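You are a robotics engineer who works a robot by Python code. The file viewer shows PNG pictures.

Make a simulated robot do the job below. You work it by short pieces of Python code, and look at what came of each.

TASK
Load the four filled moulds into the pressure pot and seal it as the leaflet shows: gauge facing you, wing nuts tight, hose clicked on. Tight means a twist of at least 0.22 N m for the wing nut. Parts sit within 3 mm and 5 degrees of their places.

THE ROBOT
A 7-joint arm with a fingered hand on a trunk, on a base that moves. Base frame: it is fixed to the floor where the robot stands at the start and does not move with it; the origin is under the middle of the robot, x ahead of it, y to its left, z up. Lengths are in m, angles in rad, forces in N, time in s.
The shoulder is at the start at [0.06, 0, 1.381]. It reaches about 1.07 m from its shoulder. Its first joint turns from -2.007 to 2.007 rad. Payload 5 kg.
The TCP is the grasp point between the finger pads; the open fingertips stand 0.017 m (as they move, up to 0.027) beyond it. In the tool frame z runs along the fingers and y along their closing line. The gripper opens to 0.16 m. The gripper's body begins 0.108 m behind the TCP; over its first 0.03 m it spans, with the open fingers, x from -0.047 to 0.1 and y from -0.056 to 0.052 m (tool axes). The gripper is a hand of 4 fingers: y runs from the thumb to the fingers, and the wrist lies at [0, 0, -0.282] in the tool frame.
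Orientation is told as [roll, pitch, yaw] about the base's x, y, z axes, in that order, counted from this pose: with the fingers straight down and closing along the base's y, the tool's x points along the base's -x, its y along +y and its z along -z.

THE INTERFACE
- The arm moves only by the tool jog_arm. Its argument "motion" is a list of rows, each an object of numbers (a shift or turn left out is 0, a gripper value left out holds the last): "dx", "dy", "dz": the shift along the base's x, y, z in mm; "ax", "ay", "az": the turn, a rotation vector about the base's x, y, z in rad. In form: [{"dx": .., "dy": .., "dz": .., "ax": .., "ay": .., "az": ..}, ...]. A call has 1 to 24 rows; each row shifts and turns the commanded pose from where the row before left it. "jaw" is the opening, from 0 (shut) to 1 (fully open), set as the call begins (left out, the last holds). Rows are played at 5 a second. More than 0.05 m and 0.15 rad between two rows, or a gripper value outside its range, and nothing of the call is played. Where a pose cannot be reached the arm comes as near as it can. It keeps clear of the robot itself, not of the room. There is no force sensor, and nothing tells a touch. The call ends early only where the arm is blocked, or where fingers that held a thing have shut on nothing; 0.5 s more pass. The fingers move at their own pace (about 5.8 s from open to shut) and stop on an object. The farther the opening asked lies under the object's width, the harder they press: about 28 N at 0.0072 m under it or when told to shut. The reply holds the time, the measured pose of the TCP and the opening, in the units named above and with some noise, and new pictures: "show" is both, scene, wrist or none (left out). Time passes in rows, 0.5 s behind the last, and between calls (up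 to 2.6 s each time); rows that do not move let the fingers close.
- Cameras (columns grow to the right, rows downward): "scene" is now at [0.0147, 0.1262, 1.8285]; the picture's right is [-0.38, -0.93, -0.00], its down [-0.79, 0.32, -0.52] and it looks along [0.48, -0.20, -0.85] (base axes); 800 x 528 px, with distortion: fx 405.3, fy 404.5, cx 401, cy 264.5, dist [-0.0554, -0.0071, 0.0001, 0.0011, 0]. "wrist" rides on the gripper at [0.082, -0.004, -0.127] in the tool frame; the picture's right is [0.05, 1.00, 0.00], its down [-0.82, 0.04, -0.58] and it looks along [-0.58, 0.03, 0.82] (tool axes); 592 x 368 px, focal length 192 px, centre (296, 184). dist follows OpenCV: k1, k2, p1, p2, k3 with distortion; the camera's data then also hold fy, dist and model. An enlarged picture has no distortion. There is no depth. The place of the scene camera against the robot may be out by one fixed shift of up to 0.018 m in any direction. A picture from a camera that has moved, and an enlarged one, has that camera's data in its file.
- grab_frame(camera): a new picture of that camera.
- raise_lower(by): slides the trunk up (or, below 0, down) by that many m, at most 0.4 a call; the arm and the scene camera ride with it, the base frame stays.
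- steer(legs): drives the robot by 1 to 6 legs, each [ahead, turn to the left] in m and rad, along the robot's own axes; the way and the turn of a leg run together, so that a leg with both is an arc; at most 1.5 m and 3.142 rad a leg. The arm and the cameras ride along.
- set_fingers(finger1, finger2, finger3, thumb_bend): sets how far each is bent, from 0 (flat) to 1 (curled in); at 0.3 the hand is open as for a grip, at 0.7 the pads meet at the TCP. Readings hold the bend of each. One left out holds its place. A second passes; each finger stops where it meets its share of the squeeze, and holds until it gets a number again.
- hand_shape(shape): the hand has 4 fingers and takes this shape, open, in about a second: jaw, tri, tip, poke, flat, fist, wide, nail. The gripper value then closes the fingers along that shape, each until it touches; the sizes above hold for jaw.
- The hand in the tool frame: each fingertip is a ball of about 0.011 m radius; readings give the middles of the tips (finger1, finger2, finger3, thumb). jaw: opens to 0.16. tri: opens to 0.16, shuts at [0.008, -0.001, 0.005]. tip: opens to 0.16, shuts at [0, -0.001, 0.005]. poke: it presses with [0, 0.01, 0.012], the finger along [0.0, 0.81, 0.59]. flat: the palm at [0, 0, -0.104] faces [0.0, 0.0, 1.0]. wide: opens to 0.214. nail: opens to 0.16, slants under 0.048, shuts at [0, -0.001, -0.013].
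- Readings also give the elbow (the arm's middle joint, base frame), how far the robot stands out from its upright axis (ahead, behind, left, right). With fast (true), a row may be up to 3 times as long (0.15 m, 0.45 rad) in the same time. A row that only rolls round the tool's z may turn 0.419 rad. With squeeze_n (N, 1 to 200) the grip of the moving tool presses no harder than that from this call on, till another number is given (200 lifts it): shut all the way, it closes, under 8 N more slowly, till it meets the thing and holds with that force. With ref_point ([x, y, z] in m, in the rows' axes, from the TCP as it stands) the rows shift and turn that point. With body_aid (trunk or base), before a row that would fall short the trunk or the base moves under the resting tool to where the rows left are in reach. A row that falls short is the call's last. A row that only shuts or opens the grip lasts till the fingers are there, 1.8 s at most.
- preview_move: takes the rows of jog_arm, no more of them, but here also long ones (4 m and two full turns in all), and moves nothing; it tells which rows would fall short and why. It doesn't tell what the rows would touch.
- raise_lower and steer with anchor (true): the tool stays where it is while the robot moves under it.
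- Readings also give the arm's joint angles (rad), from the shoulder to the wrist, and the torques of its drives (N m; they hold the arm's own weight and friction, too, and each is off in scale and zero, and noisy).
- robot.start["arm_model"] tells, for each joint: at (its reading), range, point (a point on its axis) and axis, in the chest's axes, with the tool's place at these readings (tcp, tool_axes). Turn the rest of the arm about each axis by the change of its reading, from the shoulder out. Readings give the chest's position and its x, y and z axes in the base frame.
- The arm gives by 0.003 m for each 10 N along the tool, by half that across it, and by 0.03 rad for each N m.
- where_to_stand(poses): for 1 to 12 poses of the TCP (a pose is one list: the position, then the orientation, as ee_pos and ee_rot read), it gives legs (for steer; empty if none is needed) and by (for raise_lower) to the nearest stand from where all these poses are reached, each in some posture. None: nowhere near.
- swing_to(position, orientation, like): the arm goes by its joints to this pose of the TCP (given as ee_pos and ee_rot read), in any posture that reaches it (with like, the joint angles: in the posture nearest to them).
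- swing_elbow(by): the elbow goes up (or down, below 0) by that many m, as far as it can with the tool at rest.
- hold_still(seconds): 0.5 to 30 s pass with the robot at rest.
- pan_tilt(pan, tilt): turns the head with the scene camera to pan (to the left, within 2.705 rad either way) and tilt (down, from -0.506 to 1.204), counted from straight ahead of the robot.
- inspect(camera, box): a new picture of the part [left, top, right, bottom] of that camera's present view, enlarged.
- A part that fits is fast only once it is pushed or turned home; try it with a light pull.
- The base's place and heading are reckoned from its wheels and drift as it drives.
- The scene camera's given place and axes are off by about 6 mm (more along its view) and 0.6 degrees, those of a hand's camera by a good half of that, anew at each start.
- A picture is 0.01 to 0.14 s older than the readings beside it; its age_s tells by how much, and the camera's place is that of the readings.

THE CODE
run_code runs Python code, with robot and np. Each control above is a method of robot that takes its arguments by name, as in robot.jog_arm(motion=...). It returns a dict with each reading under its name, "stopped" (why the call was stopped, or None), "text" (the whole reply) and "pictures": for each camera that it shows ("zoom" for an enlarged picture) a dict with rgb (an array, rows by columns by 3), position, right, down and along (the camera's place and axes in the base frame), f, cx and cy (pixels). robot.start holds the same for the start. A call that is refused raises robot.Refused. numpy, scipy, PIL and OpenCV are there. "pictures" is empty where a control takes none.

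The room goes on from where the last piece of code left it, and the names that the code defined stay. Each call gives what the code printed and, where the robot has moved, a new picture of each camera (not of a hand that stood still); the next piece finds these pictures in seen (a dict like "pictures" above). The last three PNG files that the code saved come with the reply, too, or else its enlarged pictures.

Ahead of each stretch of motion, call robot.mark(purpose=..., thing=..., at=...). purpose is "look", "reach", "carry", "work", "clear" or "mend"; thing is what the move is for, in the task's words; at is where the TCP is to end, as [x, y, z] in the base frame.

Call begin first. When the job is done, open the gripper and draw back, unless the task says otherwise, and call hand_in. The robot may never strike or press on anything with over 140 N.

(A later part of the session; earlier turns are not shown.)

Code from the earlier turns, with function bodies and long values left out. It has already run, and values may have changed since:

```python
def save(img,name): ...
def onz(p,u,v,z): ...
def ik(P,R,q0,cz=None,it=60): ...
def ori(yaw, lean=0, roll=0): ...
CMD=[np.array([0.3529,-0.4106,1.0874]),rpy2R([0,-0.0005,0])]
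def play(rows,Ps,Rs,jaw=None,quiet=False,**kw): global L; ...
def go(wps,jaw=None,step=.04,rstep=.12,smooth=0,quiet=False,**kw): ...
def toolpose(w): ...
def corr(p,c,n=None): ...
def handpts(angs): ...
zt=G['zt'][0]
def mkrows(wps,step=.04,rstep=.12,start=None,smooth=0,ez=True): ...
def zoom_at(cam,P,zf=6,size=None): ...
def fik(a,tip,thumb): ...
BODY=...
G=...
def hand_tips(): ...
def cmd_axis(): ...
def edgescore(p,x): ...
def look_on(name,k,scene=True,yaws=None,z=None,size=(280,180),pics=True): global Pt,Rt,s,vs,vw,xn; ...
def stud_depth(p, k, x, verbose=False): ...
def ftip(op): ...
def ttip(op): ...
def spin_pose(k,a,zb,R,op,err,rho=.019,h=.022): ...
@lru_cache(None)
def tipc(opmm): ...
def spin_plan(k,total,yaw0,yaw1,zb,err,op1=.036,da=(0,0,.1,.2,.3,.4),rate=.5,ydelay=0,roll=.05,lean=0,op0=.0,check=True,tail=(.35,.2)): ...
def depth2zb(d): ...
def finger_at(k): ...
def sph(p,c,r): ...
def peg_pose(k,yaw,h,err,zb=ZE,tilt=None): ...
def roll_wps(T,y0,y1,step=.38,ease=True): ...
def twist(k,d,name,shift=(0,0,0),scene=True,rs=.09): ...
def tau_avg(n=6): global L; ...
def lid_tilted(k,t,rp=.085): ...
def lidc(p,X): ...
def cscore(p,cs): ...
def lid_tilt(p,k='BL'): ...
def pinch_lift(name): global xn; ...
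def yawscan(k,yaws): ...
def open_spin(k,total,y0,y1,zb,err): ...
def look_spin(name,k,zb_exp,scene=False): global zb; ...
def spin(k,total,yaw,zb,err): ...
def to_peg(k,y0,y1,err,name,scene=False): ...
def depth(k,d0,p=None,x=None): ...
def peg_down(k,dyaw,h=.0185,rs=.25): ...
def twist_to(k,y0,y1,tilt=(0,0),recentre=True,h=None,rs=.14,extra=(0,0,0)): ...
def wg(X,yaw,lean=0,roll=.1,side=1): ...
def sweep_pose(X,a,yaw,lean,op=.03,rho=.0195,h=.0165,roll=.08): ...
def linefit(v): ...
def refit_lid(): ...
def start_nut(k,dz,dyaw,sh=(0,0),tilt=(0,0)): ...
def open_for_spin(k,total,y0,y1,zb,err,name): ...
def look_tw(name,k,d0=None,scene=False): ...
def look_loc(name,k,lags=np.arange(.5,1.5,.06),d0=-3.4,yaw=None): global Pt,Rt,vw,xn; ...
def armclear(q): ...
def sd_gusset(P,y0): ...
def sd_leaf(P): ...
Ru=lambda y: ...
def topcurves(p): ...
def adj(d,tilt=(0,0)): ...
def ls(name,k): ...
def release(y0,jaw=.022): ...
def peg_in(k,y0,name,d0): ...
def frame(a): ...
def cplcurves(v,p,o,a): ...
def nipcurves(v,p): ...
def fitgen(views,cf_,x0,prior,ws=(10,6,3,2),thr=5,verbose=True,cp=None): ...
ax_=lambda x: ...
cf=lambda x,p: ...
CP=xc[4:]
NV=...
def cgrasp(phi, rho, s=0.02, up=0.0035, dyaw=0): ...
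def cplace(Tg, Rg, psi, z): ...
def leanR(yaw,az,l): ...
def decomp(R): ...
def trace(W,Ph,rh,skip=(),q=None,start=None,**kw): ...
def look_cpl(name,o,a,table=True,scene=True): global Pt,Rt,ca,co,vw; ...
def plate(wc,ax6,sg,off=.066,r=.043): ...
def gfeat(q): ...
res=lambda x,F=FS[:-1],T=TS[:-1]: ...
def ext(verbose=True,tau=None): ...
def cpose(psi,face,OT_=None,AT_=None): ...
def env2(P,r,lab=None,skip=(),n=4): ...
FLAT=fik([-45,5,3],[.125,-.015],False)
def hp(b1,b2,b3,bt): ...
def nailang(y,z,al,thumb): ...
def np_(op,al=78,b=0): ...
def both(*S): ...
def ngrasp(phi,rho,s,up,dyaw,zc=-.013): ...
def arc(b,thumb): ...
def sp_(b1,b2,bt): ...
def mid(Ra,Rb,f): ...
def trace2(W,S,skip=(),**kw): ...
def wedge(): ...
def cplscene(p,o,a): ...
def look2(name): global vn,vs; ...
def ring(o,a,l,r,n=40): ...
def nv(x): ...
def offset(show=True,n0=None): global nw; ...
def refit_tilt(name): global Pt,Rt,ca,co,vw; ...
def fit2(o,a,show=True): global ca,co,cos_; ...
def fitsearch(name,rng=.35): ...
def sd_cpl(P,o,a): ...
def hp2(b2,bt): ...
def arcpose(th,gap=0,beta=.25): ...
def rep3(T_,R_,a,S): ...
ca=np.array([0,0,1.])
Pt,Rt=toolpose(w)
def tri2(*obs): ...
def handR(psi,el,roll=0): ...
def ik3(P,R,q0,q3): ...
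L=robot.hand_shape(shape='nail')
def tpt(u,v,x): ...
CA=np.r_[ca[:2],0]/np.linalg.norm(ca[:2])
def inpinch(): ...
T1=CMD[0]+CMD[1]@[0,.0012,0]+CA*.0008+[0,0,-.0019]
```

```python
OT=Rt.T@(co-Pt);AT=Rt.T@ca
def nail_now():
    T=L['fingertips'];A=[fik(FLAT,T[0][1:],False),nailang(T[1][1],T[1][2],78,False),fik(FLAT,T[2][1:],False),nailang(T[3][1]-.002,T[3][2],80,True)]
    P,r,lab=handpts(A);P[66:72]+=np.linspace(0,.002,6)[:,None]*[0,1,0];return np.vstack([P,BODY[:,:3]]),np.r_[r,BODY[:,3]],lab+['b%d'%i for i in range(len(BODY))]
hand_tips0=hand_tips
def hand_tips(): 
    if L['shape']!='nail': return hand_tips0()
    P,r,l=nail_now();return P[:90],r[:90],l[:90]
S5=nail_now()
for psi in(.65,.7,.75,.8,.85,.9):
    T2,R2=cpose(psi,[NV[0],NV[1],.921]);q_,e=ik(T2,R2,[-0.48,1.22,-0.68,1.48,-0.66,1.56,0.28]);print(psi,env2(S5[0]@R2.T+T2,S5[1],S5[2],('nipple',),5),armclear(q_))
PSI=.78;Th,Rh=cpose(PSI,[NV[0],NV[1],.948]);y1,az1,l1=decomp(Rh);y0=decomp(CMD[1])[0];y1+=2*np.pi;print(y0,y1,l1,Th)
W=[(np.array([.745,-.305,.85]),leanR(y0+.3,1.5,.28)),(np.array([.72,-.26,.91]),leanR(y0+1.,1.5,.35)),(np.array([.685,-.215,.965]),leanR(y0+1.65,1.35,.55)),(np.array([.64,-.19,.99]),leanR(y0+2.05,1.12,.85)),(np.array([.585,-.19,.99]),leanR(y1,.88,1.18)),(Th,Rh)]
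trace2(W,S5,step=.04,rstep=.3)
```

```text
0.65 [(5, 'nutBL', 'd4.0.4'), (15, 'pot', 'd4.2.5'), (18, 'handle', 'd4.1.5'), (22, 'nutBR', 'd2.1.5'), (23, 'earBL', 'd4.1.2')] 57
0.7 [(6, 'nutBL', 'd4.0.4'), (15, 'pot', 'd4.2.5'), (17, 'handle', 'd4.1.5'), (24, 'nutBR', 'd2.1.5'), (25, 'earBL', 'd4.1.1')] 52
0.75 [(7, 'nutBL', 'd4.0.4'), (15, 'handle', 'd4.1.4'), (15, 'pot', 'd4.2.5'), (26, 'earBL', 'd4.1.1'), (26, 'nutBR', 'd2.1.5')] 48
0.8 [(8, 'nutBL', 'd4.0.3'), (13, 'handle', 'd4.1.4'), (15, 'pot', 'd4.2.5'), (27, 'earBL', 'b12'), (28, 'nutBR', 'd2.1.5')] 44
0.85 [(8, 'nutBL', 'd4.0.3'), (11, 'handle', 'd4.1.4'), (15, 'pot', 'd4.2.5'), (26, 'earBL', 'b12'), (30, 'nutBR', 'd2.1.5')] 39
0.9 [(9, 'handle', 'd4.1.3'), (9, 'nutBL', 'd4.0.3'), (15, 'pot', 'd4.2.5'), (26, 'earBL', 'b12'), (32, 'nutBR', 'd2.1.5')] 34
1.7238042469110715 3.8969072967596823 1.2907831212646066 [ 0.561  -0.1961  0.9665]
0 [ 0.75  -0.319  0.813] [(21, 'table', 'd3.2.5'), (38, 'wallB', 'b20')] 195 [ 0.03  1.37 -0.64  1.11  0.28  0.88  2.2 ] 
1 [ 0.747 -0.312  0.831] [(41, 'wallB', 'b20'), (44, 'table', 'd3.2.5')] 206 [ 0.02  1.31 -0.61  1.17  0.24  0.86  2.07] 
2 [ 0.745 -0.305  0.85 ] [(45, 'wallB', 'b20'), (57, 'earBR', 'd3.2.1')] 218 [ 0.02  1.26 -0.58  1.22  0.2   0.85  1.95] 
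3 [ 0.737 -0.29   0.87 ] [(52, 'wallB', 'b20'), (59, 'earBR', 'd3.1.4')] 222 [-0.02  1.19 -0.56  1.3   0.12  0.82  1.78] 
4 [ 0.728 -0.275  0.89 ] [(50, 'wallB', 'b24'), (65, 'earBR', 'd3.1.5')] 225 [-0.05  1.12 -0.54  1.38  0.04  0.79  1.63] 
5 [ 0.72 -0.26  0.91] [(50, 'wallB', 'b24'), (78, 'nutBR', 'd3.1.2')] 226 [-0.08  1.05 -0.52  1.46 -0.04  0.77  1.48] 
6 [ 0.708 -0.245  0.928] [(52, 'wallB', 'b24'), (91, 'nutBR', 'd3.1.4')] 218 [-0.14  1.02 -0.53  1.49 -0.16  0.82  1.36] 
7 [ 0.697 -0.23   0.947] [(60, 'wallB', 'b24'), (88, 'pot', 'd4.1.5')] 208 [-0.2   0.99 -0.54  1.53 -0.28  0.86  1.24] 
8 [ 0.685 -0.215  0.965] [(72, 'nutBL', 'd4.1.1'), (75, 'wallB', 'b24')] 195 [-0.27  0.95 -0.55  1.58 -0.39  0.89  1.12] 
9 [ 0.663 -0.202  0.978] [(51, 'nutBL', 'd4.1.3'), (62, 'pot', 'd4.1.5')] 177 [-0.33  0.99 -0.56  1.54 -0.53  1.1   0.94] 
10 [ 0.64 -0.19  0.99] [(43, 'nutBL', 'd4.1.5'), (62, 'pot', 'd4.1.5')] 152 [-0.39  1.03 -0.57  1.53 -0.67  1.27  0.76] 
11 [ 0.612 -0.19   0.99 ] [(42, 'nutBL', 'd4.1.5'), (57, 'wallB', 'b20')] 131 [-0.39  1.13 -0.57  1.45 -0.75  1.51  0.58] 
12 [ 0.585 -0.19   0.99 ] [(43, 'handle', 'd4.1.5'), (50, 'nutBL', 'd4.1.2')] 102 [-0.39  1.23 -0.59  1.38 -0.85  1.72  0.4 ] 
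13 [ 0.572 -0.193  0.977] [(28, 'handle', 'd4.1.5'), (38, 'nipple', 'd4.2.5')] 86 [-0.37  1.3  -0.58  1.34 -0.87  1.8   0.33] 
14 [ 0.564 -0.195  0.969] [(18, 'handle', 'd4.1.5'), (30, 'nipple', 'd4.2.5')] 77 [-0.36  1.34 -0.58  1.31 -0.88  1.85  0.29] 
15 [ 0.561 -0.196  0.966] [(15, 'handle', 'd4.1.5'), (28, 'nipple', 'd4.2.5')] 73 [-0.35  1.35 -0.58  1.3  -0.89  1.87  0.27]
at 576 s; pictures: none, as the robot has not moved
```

```python
robot.mark(purpose='carry',thing='hose coupling',at=Th.tolist())
go(W[:3],step=.018,rstep=.125,smooth=1,quiet=True);print(L['gripper_width'],L['stopped']);look_cpl('n6',None,ca);wedge();inpinch()
v2=zoom_at('scene',[.68,-.17,.9],4);save(v2['rgb'],'c.png')
```

```text
0.0112 None
fit [ 0.7039 -0.2085  0.9645 -0.0155  0.0257] n [19] inl 12 sd [0.0002 0.0002 0.0002 0.0032 0.0038]
err [ 0.0015 -0.0007 -0.001 ] face [ 0.7039 -0.2085  0.9645] axis [-0.8947 -0.0513  0.4437] | in tool: axis [-0.9686  0.021  -0.2475] phi 0.250 s 0.0145 centre at pinch [ 0.0037 -0.0011 -0.0097]
t 579.3 f2 [ 15. -12.] th [-20.6 -13.4] dist 16.0 19.8 wedge -6.0 F [-0.5  0.9 -0.8]
s 0.0188 axis minus pinch centre [-0.0004  0.0018  0.0019]
at 579 s; pictures: scene, wrist, a.png, c.png
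```

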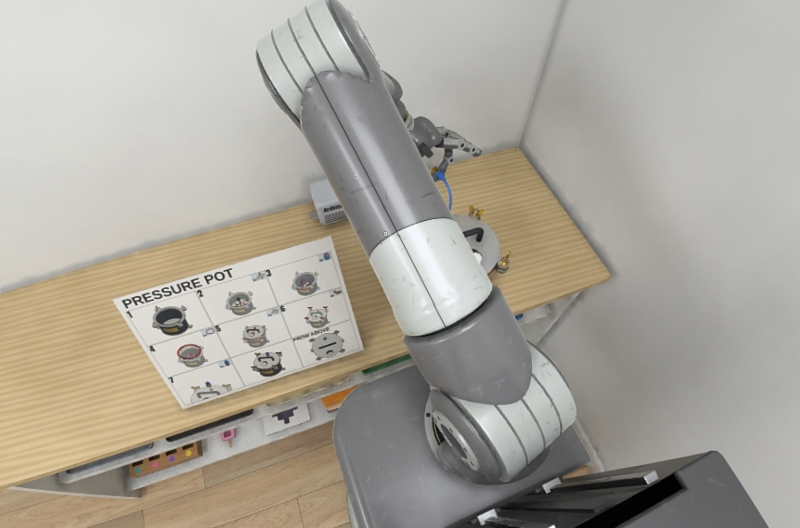

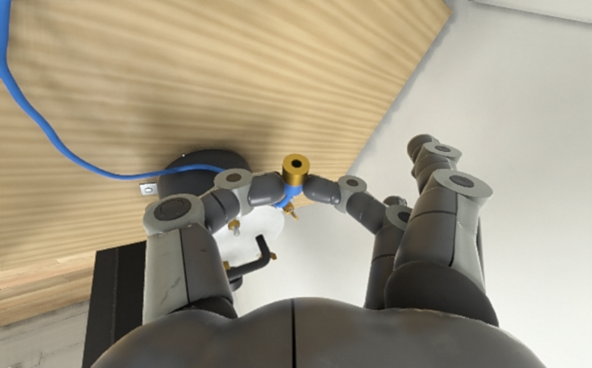

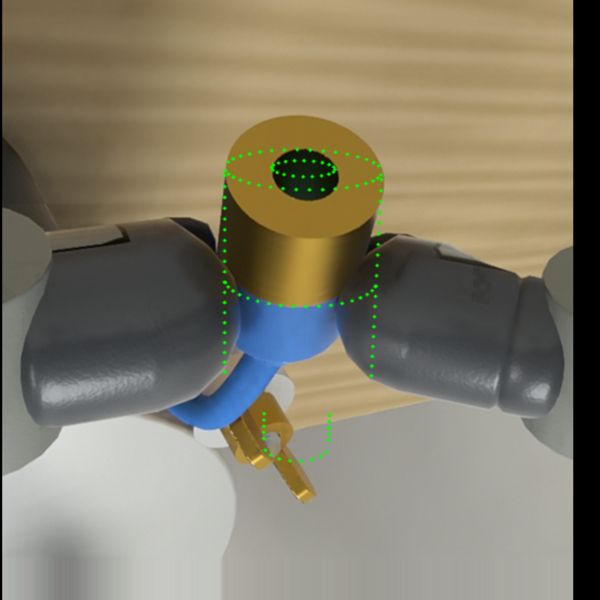

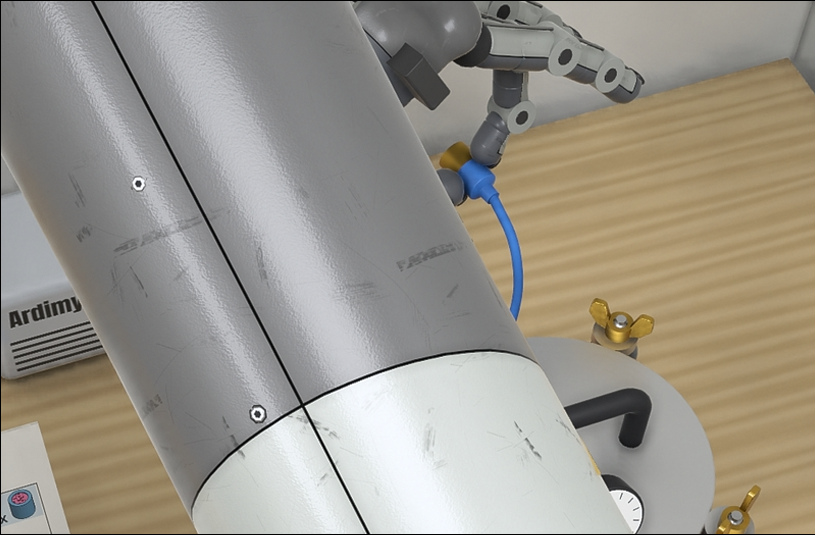

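```python
def look_held(name,phis=np.arange(-.7,.8,.06)):
    global co,ca
    ref=robot.grab_frame(camera='wrist')['pictures']['wrist'];P_,R_=toolpose(ref);m=(np.array(L['fingertips'][1])+L['fingertips'][3])/2
    v=zoom_at('wrist',P_+R_@(m+[.008,0,.004]),6,(98,61));C=[]
    for ph in phis:
        for sk in(-.15,-.075,0,.075):
            a=np.array([-np.cos(ph),sk,-np.sin(ph)]);a/=np.linalg.norm(a);n=np.array([-np.sin(ph),0,np.cos(ph)])
            C+=[(P_+R_@(m+n*d+[0,y,0]-a*s),R_@a) for d in(.002,.004,.006,.008) for y in(-.001,0,.001) for s in(.017,.0185,.02,.0215,.023)]
    o,a=C[int(cscore(v,[cplcurves(CP,v,*c)[4:8] for c in C]).argmax())];look_cpl(name,o,a);wedge();inpinch()
look_held('n6',np.arange(-.7,0,.06))
```

```text
fit [ 0.7048 -0.2073  0.9666  0.016   0.0069] n [76] inl 53 sd [0.0001 0.0001 0.0001 0.0028 0.0027]
err [ 0.0015 -0.0007 -0.001 ] face [ 0.7048 -0.2073  0.9666] axis [-0.9566 -0.266  -0.1188] | in tool: axis [-0.9341 -0.0756  0.3489] phi -0.358 s 0.0218 centre at pinch [-0.002  -0.0029 -0.0011]
t 579.3 f2 [ 15. -12.] th [-20.6 -13.4] dist 20.0 21.1 wedge -29.7 F [-0.5  0.9 -0.8]
s 0.0158 axis minus pinch centre [0.0035 0.0004 0.0095]
at 579 s; pictures: a.png
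```

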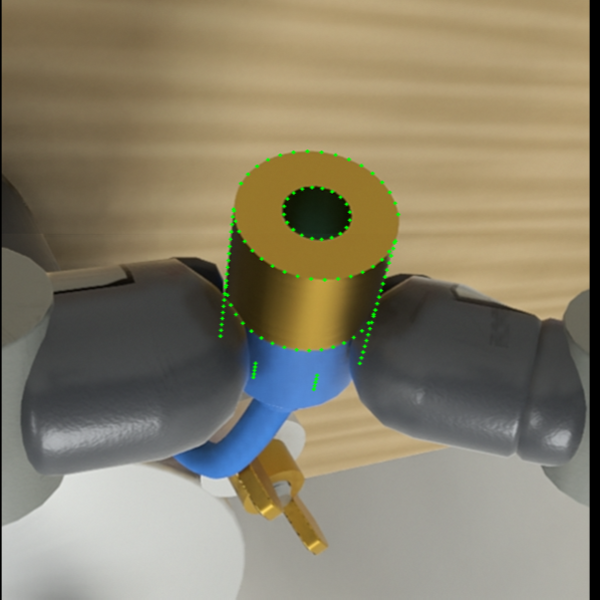

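```python
y0=decomp(CMD[1])[0]%(2*np.pi);print(y0)
S5=nail_now()
TD=np.array([.712,-.325,zt+.0215-.013])
W=[(np.array([.705,-.25,.915]),leanR(2.65,1.5,.35)),(np.array([.715,-.295,.855]),leanR(1.8,1.3,.18)),(TD+[0,.002,.02],leanR(1.02,-.5,.05)),(TD,leanR(.98,-.55,.06),.006)]
trace2(W,S5,step=.04,rstep=.3)
for yaw in(.9,1.0,1.15,1.3):
    R_=leanR(yaw,yaw,.25);print(yaw,[ik3(np.array([.712,-.325,.8]),R_,[.6,1.2,q3,1.2,-1.,.8,-2.7],q3)[0][6].round(2) for q3 in(.1,.3,.5,.7)])
```

```text
3.3738042469110714
0 [ 0.685 -0.215  0.965] [(72, 'nutBL', 'd4.1.1'), (75, 'wallB', 'b24')] 195 [-0.26  0.95 -0.55  1.58 -0.39  0.89  1.13] 
1 [ 0.692 -0.227  0.948] [(64, 'wallB', 'b24'), (85, 'pot', 'd4.1.5')] 206 [-0.21  0.97 -0.54  1.55 -0.28  0.86  1.27] 
2 [ 0.698 -0.238  0.932] [(62, 'wallB', 'b24'), (74, 'earBR', 'd3.2.5')] 215 [-0.16  0.99 -0.54  1.54 -0.16  0.8   1.42] 
3 [ 0.705 -0.25   0.915] [(53, 'earBR', 'd3.2.5'), (56, 'nutBR', 'd3.1.4')] 221 [-0.11  1.01 -0.53  1.53 -0.03  0.73  1.56] 
4 [ 0.708 -0.265  0.895] [(34, 'earBR', 'd3.2.2'), (39, 'nutBR', 'd3.1.5')] 228 [-0.06  1.08 -0.54  1.45  0.07  0.8   1.71] 
5 [ 0.712 -0.28   0.875] [(23, 'earBR', 'd3.2.3'), (32, 'nutBR', 'd3.1.4')] 233 [-0.01  1.14 -0.56  1.37  0.17  0.86  1.86] 
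6 [ 0.715 -0.295  0.855] [(21, 'earBR', 'd3.2.1'), (32, 'nutBR', 'd3.2.1')] 237 [ 0.04  1.2  -0.57  1.3   0.27  0.9   2.02] 
7 [ 0.714 -0.304  0.84 ] [(28, 'earBR', 'd3.1.5'), (38, 'nutBR', 'd3.1.5')] 238 [ 0.08  1.26 -0.6   1.22  0.34  1.    2.18] 
8 [ 0.713 -0.314  0.824] [(31, 'table', 'd3.2.5'), (43, 'earBR', 'd3.1.3')] 239 [ 0.13  1.32 -0.62  1.14  0.41  1.08  2.34] 
9 [ 0.712 -0.323  0.809] [(18, 'table', 'd3.2.5'), (45, 'earBR', 'd1.1.2')] 241 [ 0.18  1.37 -0.63  1.08  0.48  1.13  2.51] 
10 [ 0.712 -0.324  0.804] [(13, 'table', 'd3.2.5'), (47, 'earBR', 'd1.1.1')] 238 [ 0.18  1.38 -0.63  1.07  0.48  1.14  2.52] 
11 [ 0.712 -0.324  0.799] [(8, 'table', 'd3.2.5'), (49, 'earBR', 'd1.1.1')] 236 [ 0.19  1.39 -0.63  1.06  0.48  1.14  2.53] 
12 [ 0.712 -0.324  0.794] [(3, 'table', 'd3.2.5'), (51, 'earBR', 'd1.0.5')] 233 [ 0.19  1.41 -0.63  1.04  0.49  1.14  2.54] 
13 [ 0.712 -0.325  0.789] [(-1, 'table', 'd3.2.5'), (53, 'earBR', 'd1.0.5')] 231 [ 0.19  1.42 -0.63  1.03  0.49  1.15  2.55] 
0.9 [np.float64(-2.88), np.float64(-2.8), np.float64(-2.74), np.float64(-2.71)]
1.0 [np.float64(-2.94), np.float64(-2.85), np.float64(-2.79), np.float64(-2.77)]
1.15 [np.float64(-3.03), np.float64(-2.93), np.float64(-2.87), np.float64(-2.85)]
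1.3 [np.float64(-3.12), np.float64(-3.02), np.float64(-2.95), np.float64(-2.93)]
at 579 s; pictures: none, as the robot has not moved
```

```python
TD=np.array([.712,-.325,zt+.0225-.013])
W=[(np.array([.71,-.25,.915]),leanR(2.65,1.5,.35)),(np.array([.72,-.295,.855]),leanR(1.75,1.2,.18)),(TD+[0,.002,.02],leanR(.74,-.8,.1))]
robot.mark(purpose='mend',thing='hose coupling',at=TD.tolist())
ok=go(W,step=.016,rstep=.125,smooth=1);print(L['gripper_width'])
if ok: look_held('n7')
```

```text
t 585.3 stop None pos [0.7126, -0.3221, 0.8092] rot [0.094, 0.003, 0.738] w 0.0102 | cmd [ 0.712  -0.323   0.8098] [0.1    0.0031 0.7402]
  q [0.18, 1.415, -0.698, 1.019, 0.517, 1.257, 2.726] tau [-0.06, -33.63, -8.61, -4.99, 0.42, -0.06, 0.25] elbow [0.4977, -0.0957, 1.2897] chest 1.2599
  tips [[0.0302, 0.106, -0.0025], [-0.0002, 0.0147, -0.0112], [-0.0297, 0.1076, -0.0014], [-0.0004, -0.0201, -0.0139]] [0.18, 0.72, 0.18, 0.57]
0.0102
fit [ 0.7003 -0.3383  0.8138  0.0093  0.0247] n [75] inl 53 sd [0.0001 0.0001 0.0002 0.0029 0.0031]
err [ 0.0001 -0.0003 -0.0008] face [ 0.7003 -0.3383  0.8138] axis [ 0.6893  0.6856 -0.234 ] | in tool: axis [-0.9719  0.0204  0.2345] phi -0.237 s 0.0207 centre at pinch [-0.0013 -0.0023 -0.0001]
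t 585.3 f2 [ 14.7 -11.2] th [-20.1 -13.9] dist 20.0 22.1 wedge -34.1 F [0.1 0.3 0.2]
s 0.0169 axis minus pinch centre [0.0028 0.0003 0.0115]
at 585 s; pictures: scene, wrist, a.png
```

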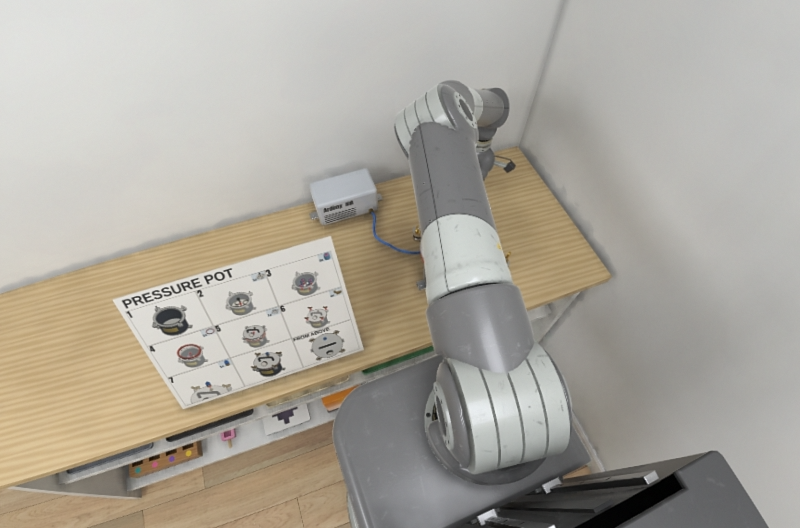

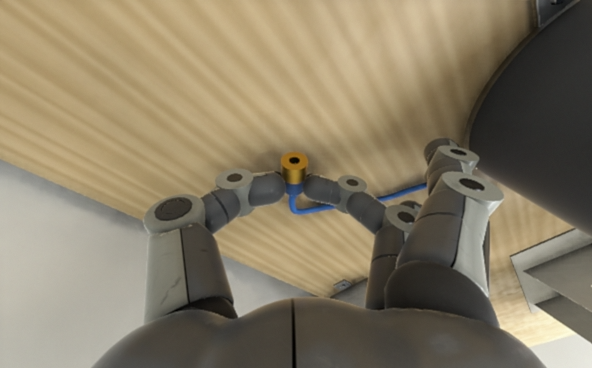

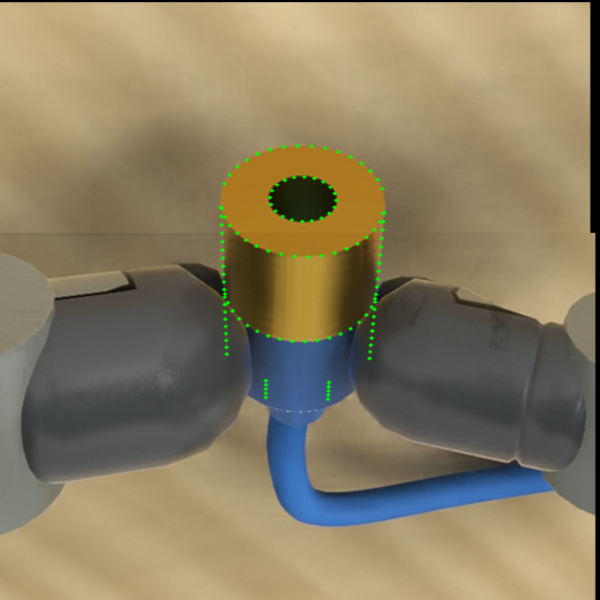

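```python
TD=np.array([.672,-.372,zt+.0215-.013]);RD=leanR(.6,-.95,.1)
W=[(TD+[.008,.008,.013],RD),(TD,RD,.005)]
S5=nail_now();T_=TD;print(env2(S5[0]@RD.T+T_,S5[1],S5[2],(),3),ik(TD,RD,L['joint angles'])[0].round(2))
robot.mark(purpose='mend',thing='hose coupling',at=TD.tolist())
go(W,step=.013,smooth=1,quiet=True);ext();print(L['gripper_width'])
go([(TD,RD)],jaw=.034/.16,squeeze_n=200);ext()
look_held('n8',np.arange(-.2,.2,.06))
```

```text
[(7, 'table', 'd4.2.5'), (47, 'earBR', 'd1.1.1'), (48, 'pot', 'd1.2.5')] [ 0.27  1.45 -0.71  1.03  0.56  1.23  2.76]
force on tool [-0.4  0.5  0.5] dtau [-0.08 -0.15 -0.06  0.21  0.02 -0.2  -0.04] resid [-0.2  -0.19  0.03  0.34  0.   -0.05 -0.04]
0.0103
t 588.9 stop None pos [0.6725, -0.3705, 0.7891] rot [0.1, 0.001, 0.601] w 0.035 | cmd [ 0.672  -0.372   0.7888] [0.1    0.0021 0.6001]
  q [0.272, 1.435, -0.684, 1.037, 0.546, 1.218, 2.765] tau [-0.18, -32.95, -8.38, -5.44, 0.41, 0.07, 0.24] elbow [0.4854, -0.1275, 1.2817] chest 1.2599
  tips [[0.03, 0.124, -0.0149], [0.0003, 0.0279, -0.0128], [-0.0301, 0.1225, -0.0127], [0.0005, -0.0302, -0.014]] [0.03, 0.66, 0.03, 0.51]
force on tool [ 0.1 -0.   0.3] dtau [ 0.04  0.3   0.15 -0.08 -0.04  0.01 -0.  ] resid [ 0.02  0.07  0.09 -0.19 -0.03  0.01 -0.  ]
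fit [ 0.6565 -0.3898  0.7973  0.0148 -0.0729] n [20] inl 12 sd [0.0002 0.0002 0.0004 0.0077 0.0052]
err [-0.0003  0.0012  0.0003] face [ 0.6565 -0.3898  0.7973] axis [ 0.8093  0.572  -0.1339] | in tool: axis [-0.9909  0.0008  0.1345] phi -0.135 s 0.0250 centre at pinch [-0.0014 -0.0062 -0.0055]
t 588.9 f2 [ 27.9 -12.8] th [-30.2 -14. ] dist 34.8 25.3 wedge -15.2 F [ 0.1 -0.   0.3]
s 0.0221 axis minus pinch centre [ 0.001  -0.0051  0.0075]
at 589 s; pictures: scene, wrist, a.png
```

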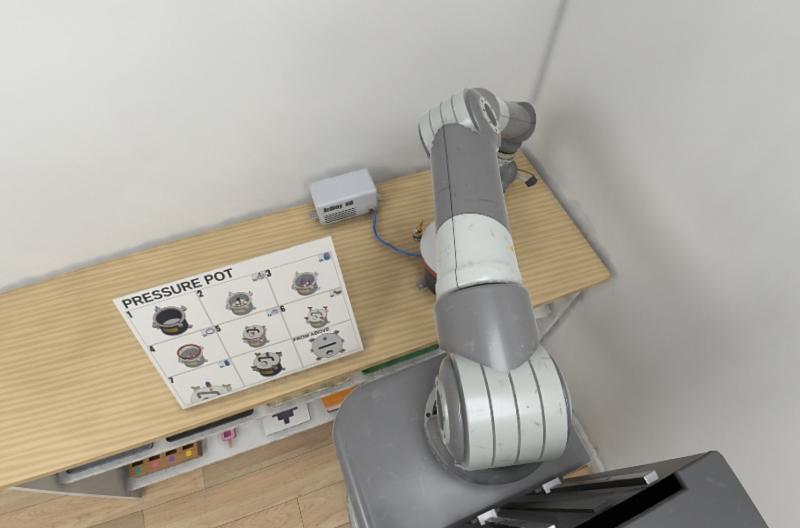

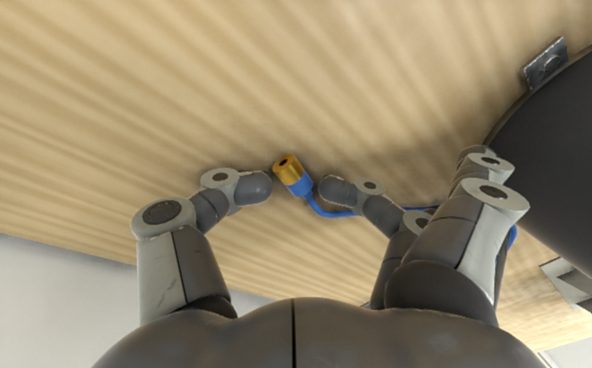

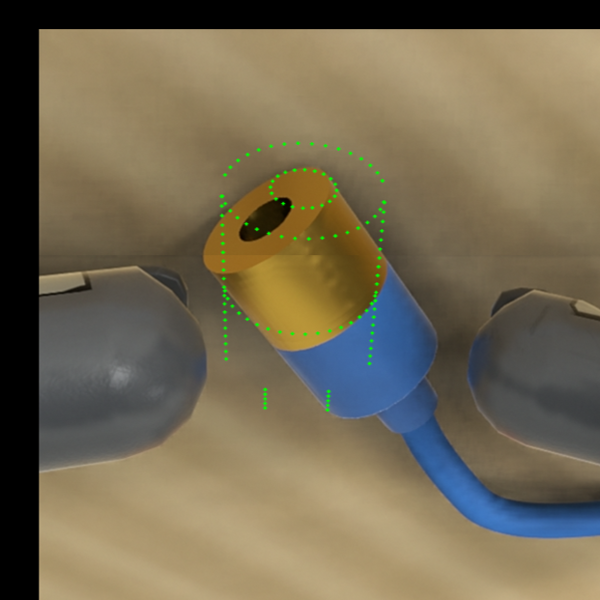

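```python
w=robot.grab_frame(camera='wrist')['pictures']['wrist'];wc=corr(dict(w,cam='wrist'),G['cw'])
a_=onz(wc,283.5,162.5,.789);b_=onz(wc,309,198,.789);print(a_,b_)
look_cpl('t6',a_,(b_-a_)/np.linalg.norm(b_-a_))
print(np.array([onz(wc,u,v,zt+.003) for u,v in((322,212),(345,214),(420,208),(513,235))]).round(3))
CO=np.r_[co[:2],.789];CA=np.r_[ca[:2],0]/np.linalg.norm(ca[:2]);CY=np.arctan2(CA[1],CA[0]);print(CY)
for phi in(.25,.35):
  for dy in(0,-.1,-.2):
    T_,R_=ngrasp(phi,0,.022,.005,dy,.005);print(phi,dy,[ik3(T_,R_,[.6,1.2,q3,1.2,-1.,.8,-2.7],q3)[0][6].round(2) for q3 in(.1,.3,.5,.7,.9,1.1)],'ccw-wound',ik3(T_,R_,[.3,1.4,-.6,1.,.4,1.,2.4],-.65)[0].round(2))
```

```text
[ 0.6659 -0.3882  0.789 ] [ 0.6826 -0.3487  0.789 ]
fit [ 0.6659 -0.3884  0.7894 -0.0032  0.0273] n [115] inl 100 sd [0.0001 0.0001 0.0001 0.0022 0.0014]
err [-0.0003  0.0012  0.0003] face [ 0.6659 -0.3884  0.7894] axis [0.3648 0.9311 0.0032] | in tool: axis [-0.8273  0.5592  0.0527] phi -0.064 s 0.0188 centre at pinch [-0.0008 -0.0007 -0.0004]
[[ 0.693 -0.322  0.783]
 [ 0.682 -0.3    0.783]
 [ 0.633 -0.235  0.783]
 [ 0.589 -0.073  0.783]]
1.1973750975033708
0.25 0 [np.float64(-3.08), np.float64(-2.97), np.float64(-2.9), np.float64(-2.88), np.float64(-2.9), np.float64(-2.96)] ccw-wound [ 0.1   1.35 -0.65  1.24  0.38  0.85  2.54]
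0.25 -0.1 [np.float64(-3.02), np.float64(-2.91), np.float64(-2.85), np.float64(-2.83), np.float64(-2.84), np.float64(-2.9)] ccw-wound [ 0.11  1.36 -0.65  1.21  0.34  0.89  2.65]
0.25 -0.2 [np.float64(-2.96), np.float64(-2.86), np.float64(-2.8), np.float64(-2.77), np.float64(-2.78), np.float64(-2.84)] ccw-wound [ 0.12  1.37 -0.65  1.17  0.31  0.94  2.75]
0.35 0 [np.float64(-2.94), np.float64(-2.85), np.float64(-2.81), np.float64(-2.81), np.float64(-2.85), np.float64(-2.93)] ccw-wound [ 0.06  1.36 -0.65  1.24  0.24  0.81  2.7 ]
0.35 -0.1 [np.float64(-2.9), np.float64(-2.82), np.float64(-2.78), np.float64(-2.77), np.float64(-2.81), np.float64(-2.88)] ccw-wound [ 0.07  1.38 -0.65  1.19  0.21  0.88  2.8 ]
0.35 -0.2 [np.float64(-2.87), np.float64(-2.79), np.float64(-2.75), np.float64(-2.74), np.float64(-2.77), np.float64(-2.83)] ccw-wound [ 0.09  1.4  -0.65  1.14  0.17  0.96  2.88]
at 589 s; pictures: a.png
```

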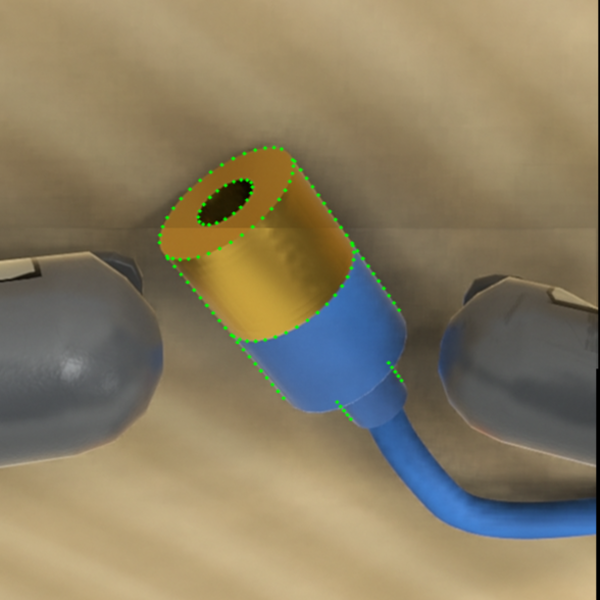

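```python
PHI,RHO,SG=.28,.0,.0215
Tg,Rg=ngrasp(PHI,RHO,SG,.006,0,.005)
TU=np.array([.677,-.374,.826])
W0=[(CMD[0]+[0,0,.016],CMD[1],.008),(TU,ori(.66))]
W1=[(TU,ori(.66+k)) for k in(2,4,6.05)]
W2=[(Tg+[0,0,.022],Rg)]
Sall=both(hp(0,.63,0,.63),hp(0,.3,0,.3))
rows,Ps,Rr=mkrows(W0+W1+W2,step=.04,rstep=.3);q=L['joint angles']
for i,(T_,R_) in enumerate(zip(Ps,Rr)):
    q,e=ik(T_,R_,q)
    if i>=3 and i%2: print(i,T_.round(3),env2(Sall[0]@R_.T+T_,Sall[1],Sall[2],(),2),q.round(2))
print(robot.preview_move(motion=mkrows([w[:2] for w in W0+W1+W2]+[(Tg,Rg)],9,9)[0])['text'])
```

```text
3 [ 0.677 -0.374  0.826] [(25, 'earBR', 'd1.2.1'), (28, 'table', 'd4.2.5')] [ 0.21  1.32 -0.69  1.2   0.6   1.07  2.71]
5 [ 0.677 -0.374  0.826] [(26, 'earBR', 'd3.1.4'), (28, 'table', 'd4.2.5')] [ 0.27  1.28 -0.57  1.2   0.47  1.01  2.22]
7 [ 0.677 -0.374  0.826] [(28, 'table', 'd4.2.5'), (71, 'earBR', 'palm')] [ 0.34  1.24 -0.44  1.2   0.33  0.96  1.74]
9 [ 0.677 -0.374  0.826] [(28, 'table', 'd4.2.5'), (85, 'earBR', 'b2')] [ 0.41  1.22 -0.32  1.2   0.18  0.92  1.26]
11 [ 0.677 -0.374  0.826] [(28, 'table', 'd4.2.5'), (64, 'earBR', 'palm')] [ 0.48  1.2  -0.19  1.2   0.03  0.89  0.79]
13 [ 0.677 -0.374  0.826] [(28, 'table', 'd4.2.5'), (52, 'earBR', 'd4.1.3')] [ 0.55  1.19 -0.07  1.2  -0.14  0.88  0.32]
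15 [ 0.677 -0.374  0.826] [(28, 'table', 'd4.2.5'), (46, 'earBR', 'd4.1.3')] [ 0.62  1.19  0.05  1.2  -0.3   0.88 -0.16]
17 [ 0.677 -0.374  0.826] [(28, 'table', 'd4.2.5'), (58, 'wallB', 'd1.2.5')] [ 0.69  1.19  0.16  1.2  -0.45  0.89 -0.65]
19 [ 0.677 -0.374  0.826] [(28, 'table', 'd4.2.5'), (35, 'earBR', 'cam')] [ 0.75  1.21  0.27  1.2  -0.6   0.91 -1.16]
21 [ 0.677 -0.374  0.826] [(28, 'table', 'd4.2.5'), (46, 'earBR', 'cam')] [ 0.8   1.23  0.37  1.2  -0.74  0.93 -1.68]
23 [ 0.677 -0.374  0.826] [(28, 'table', 'd4.2.5'), (32, 'earBR', 'd1.1.4')] [ 0.85  1.25  0.46  1.2  -0.86  0.97 -2.22]
25 [ 0.676 -0.372  0.825] [(23, 'earBR', 'd1.1.5'), (24, 'table', 'd2.2.5')] [ 0.82  1.25  0.47  1.2  -1.01  1.02 -2.66]
27 [ 0.675 -0.368  0.822] [(20, 'earBR', 'd3.1.3'), (23, 'table', 'd2.2.5')] [ 0.74  1.23  0.42  1.25 -1.15  1.01 -2.87]
29 [ 0.674 -0.367  0.822] [(19, 'earBR', 'd3.1.2'), (24, 'table', 'd4.2.5')] [ 0.71  1.23  0.4   1.27 -1.2   1.   -2.91]
every row is in reach
fingertips at the last pose, as now bent (base frame): [[0.55, -0.344, 0.822], [0.65, -0.353, 0.811], [0.573, -0.292, 0.803], [0.704, -0.374, 0.813]]
at 589 s; pictures: scene, wrist
```

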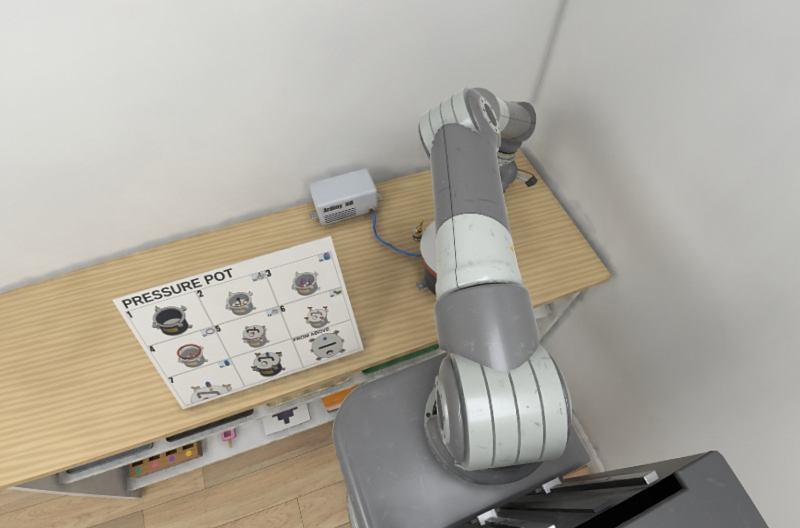

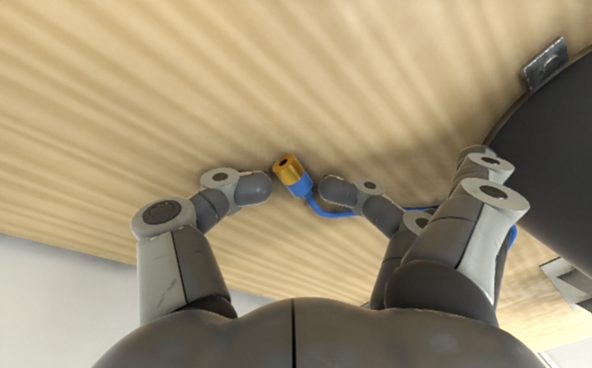

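```python
robot.mark(purpose='mend',thing='hose coupling',at=Tg.tolist())
ok=go(W0,step=.015,quiet=True)
L=robot.hand_shape(shape='tip')
r1,P1,R1=mkrows(W1,step=.04,rstep=.3);r2,P2,R2=mkrows(W2,step=.04,rstep=.12,start=(P1[-1],R1[-1]))
ok=play(r1+r2,np.vstack([P1,P2[1:]]),list(R1)+list(R2[1:]),jaw=.028/.16)
look_cpl('p1',CO,CA)
```

```text
t 599.6 stop None pos [0.674, -0.3644, 0.8214] rot [0.0, 0.274, 1.197] w 0.0294 | cmd [ 0.6743 -0.3671  0.8218] [0.     0.28   1.1974]
  q [0.705, 1.222, 0.387, 1.276, -1.175, 0.986, -2.92] tau [0.34, -31.85, 9.65, -7.1, 0.02, 0.01, 0.24] elbow [0.4172, -0.2345, 1.3586] chest 1.2601
  tips [[0.0299, 0.1254, -0.0153], [0.0004, 0.0252, 0.0055], [-0.0297, 0.1252, -0.0156], [-0.0004, -0.027, 0.0043]] [0.01, 0.63, 0.01, 0.63]
fit [ 0.6673 -0.3882  0.7896 -0.0024  0.0043] n [126] inl 113 sd [0.     0.     0.0002 0.0019 0.0013]
err [ 0.0016  0.001  -0.    ] face [ 0.6673 -0.3882  0.7896] axis [0.3608 0.9326 0.0024] | in tool: axis [-0.9616  0.0053 -0.2744] phi 0.278 s 0.0225 centre at pinch [-0.0075 -0.      0.0313]
at 600 s; pictures: scene, wrist, a.png
```

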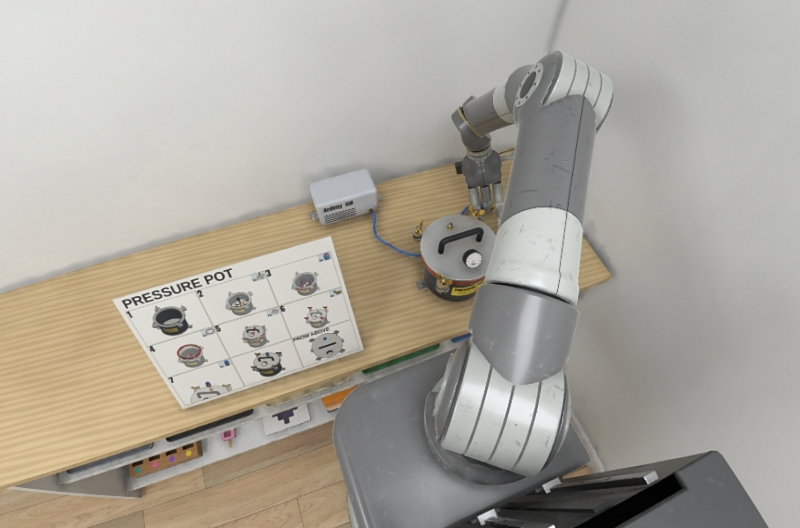

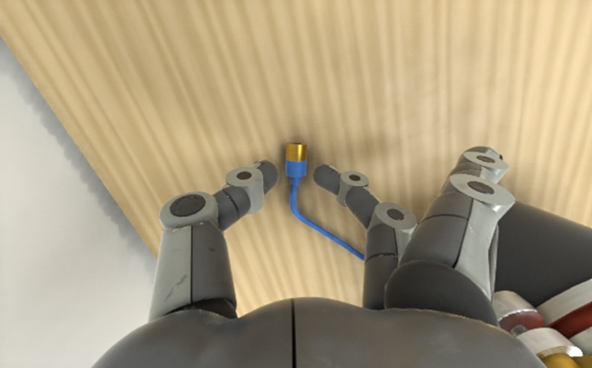

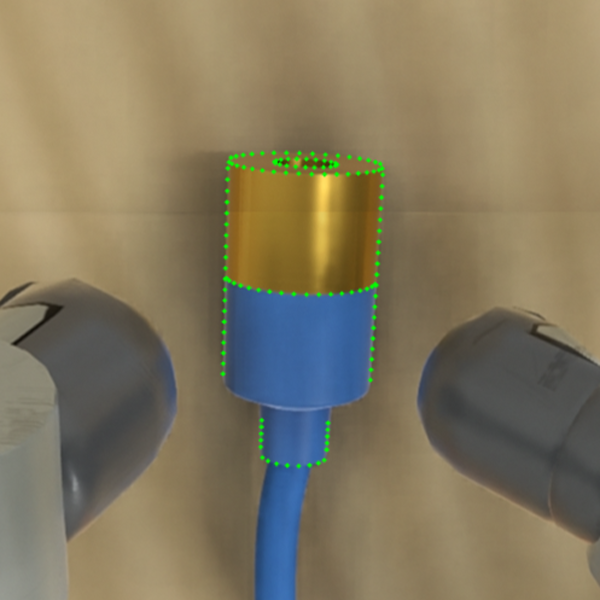

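```python
CO=co-(Pt-CMD[0])*.6;CA=np.r_[ca[:2],0]/np.linalg.norm(ca[:2]);CY=np.arctan2(CA[1],CA[0])
PHI,RHO,SG=.27,-.015,.0218
Tg,Rg=ngrasp(PHI,RHO,SG,.0048,0,.005);Tg=Tg+Rg@[0,.001,0];print(Tg-CMD[0],ik(Tg,Rg,L['joint angles'])[0])
robot.mark(purpose='reach',thing='hose coupling',at=Tg.tolist())
go([(Tg+[0,0,.005],Rg,.008),(Tg,Rg,.0025)],quiet=True);ext()
look_cpl('p2',co,ca);wedge();inpinch();print(((np.array(L['fingertips'])@Rt.T+Pt)[:,2]-co[2]+.0092).round(4))
```

```text
[-0.0006  0.0002 -0.0226] [ 0.7057  1.2585  0.3798  1.2672 -1.1863  0.9383 -2.8864]
force on tool [-0.1  0.1  1.2] dtau [ 0.14  0.76  0.08  0.18  0.01 -0.03 -0.07] resid [ 0.09  0.07  0.21 -0.05 -0.01  0.01 -0.07]
fit [ 0.6657 -0.3891  0.7897 -0.0014 -0.0012] n [128] inl 112 sd [0.     0.     0.0001 0.0017 0.0013]
err [-0.0002 -0.0006  0.001 ] face [ 0.6657 -0.3891  0.7897] axis [0.3619 0.9322 0.0038] | in tool: axis [-0.9637  0.0042 -0.2671] phi 0.270 s 0.0216 centre at pinch [-0.0015 -0.0004  0.0104]
t 601.4 f2 [25.2  5.5] th [-27.    4.3] dist 26.1 27.3 wedge -12.3 F [-0.1  0.1  1.2]
s 0.0216 axis minus pinch centre [-0.0015  0.0005  0.0055]
[0.0404 0.0141 0.025  0.0159]
at 601 s; pictures: scene, wrist, a.png
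```

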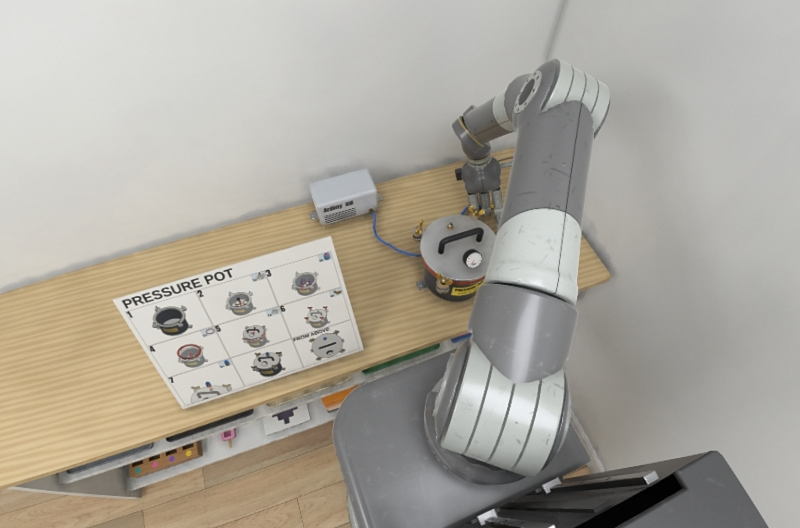

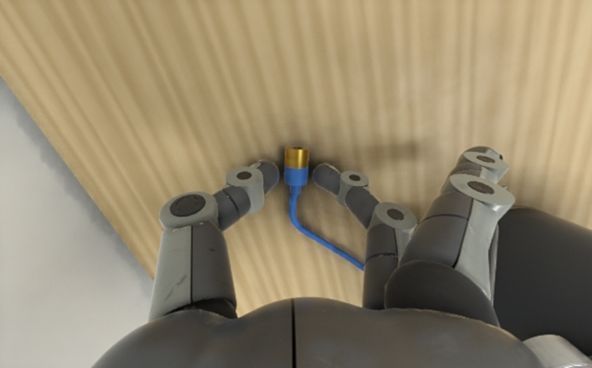

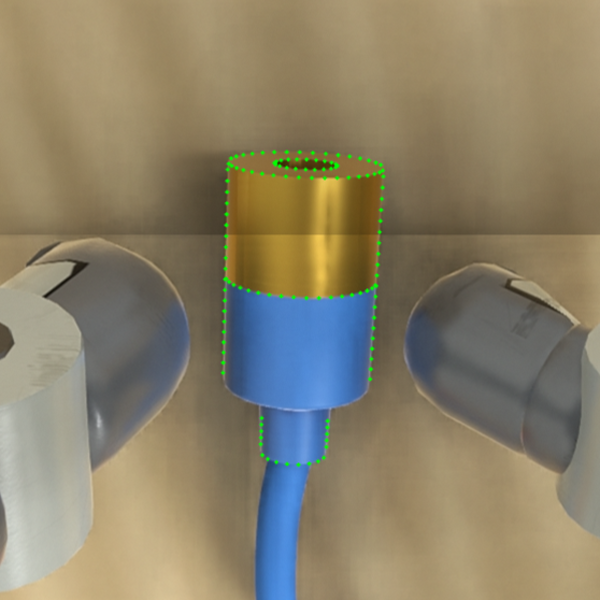

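```python
go([(CMD[0].copy(),None)],jaw=0.,squeeze_n=9,quiet=True);print(L['gripper_width'],L['bend']);look_cpl('p3',co,ca);wedge();inpinch()
robot.mark(purpose='carry',thing='hose coupling',at=[.565,-.189,.96])
go([(CMD[0]+[.004,0,.024],None)],step=.006,quiet=True);print(L['gripper_width'],L['bend']);look_cpl('p4',None,ca);wedge();inpinch()
```

```text
0.016 [0.13, 0.67, 0.12, 0.66]
fit [ 0.6671 -0.3891  0.7897  0.0046  0.0071] n [98] inl 87 sd [0.     0.     0.0002 0.0018 0.0014]
err [-0.0003 -0.0005  0.0009] face [ 0.6671 -0.3891  0.7897] axis [ 0.3553  0.9348 -0.0007] | in tool: axis [-0.9648  0.0114 -0.2627] phi 0.266 s 0.0212 centre at pinch [-0.0015 -0.0017  0.0104]
t 602.9 f2 [16.   6.6] th [-19.6   3.9] dist 18.1 19.1 wedge -16.3 F [-0.2  0.4 -0.2]
s 0.0217 axis minus pinch centre [-0.0014  0.0001  0.005 ]
0.016 [0.27, 0.67, 0.26, 0.66]
fit [ 0.6718 -0.3891  0.8126 -0.0002  0.0005] n [94] inl 77 sd [0.     0.     0.0002 0.0018 0.0014]
err [ 0.0003 -0.0005  0.    ] face [ 0.6718 -0.3891  0.8126] axis [0.3547 0.935  0.0002] | in tool: axis [-0.9647  0.0119 -0.2629] phi 0.266 s 0.0212 centre at pinch [-0.0016 -0.0018  0.0106]
t 604.4 f2 [16.   6.6] th [-19.6   3.9] dist 18.2 19.1 wedge -16.9 F [-0.   0.2 -0.1]
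s 0.0217 axis minus pinch centre [-0.0014  0.0001  0.0053]
at 604 s; pictures: scene, wrist, a.png
```

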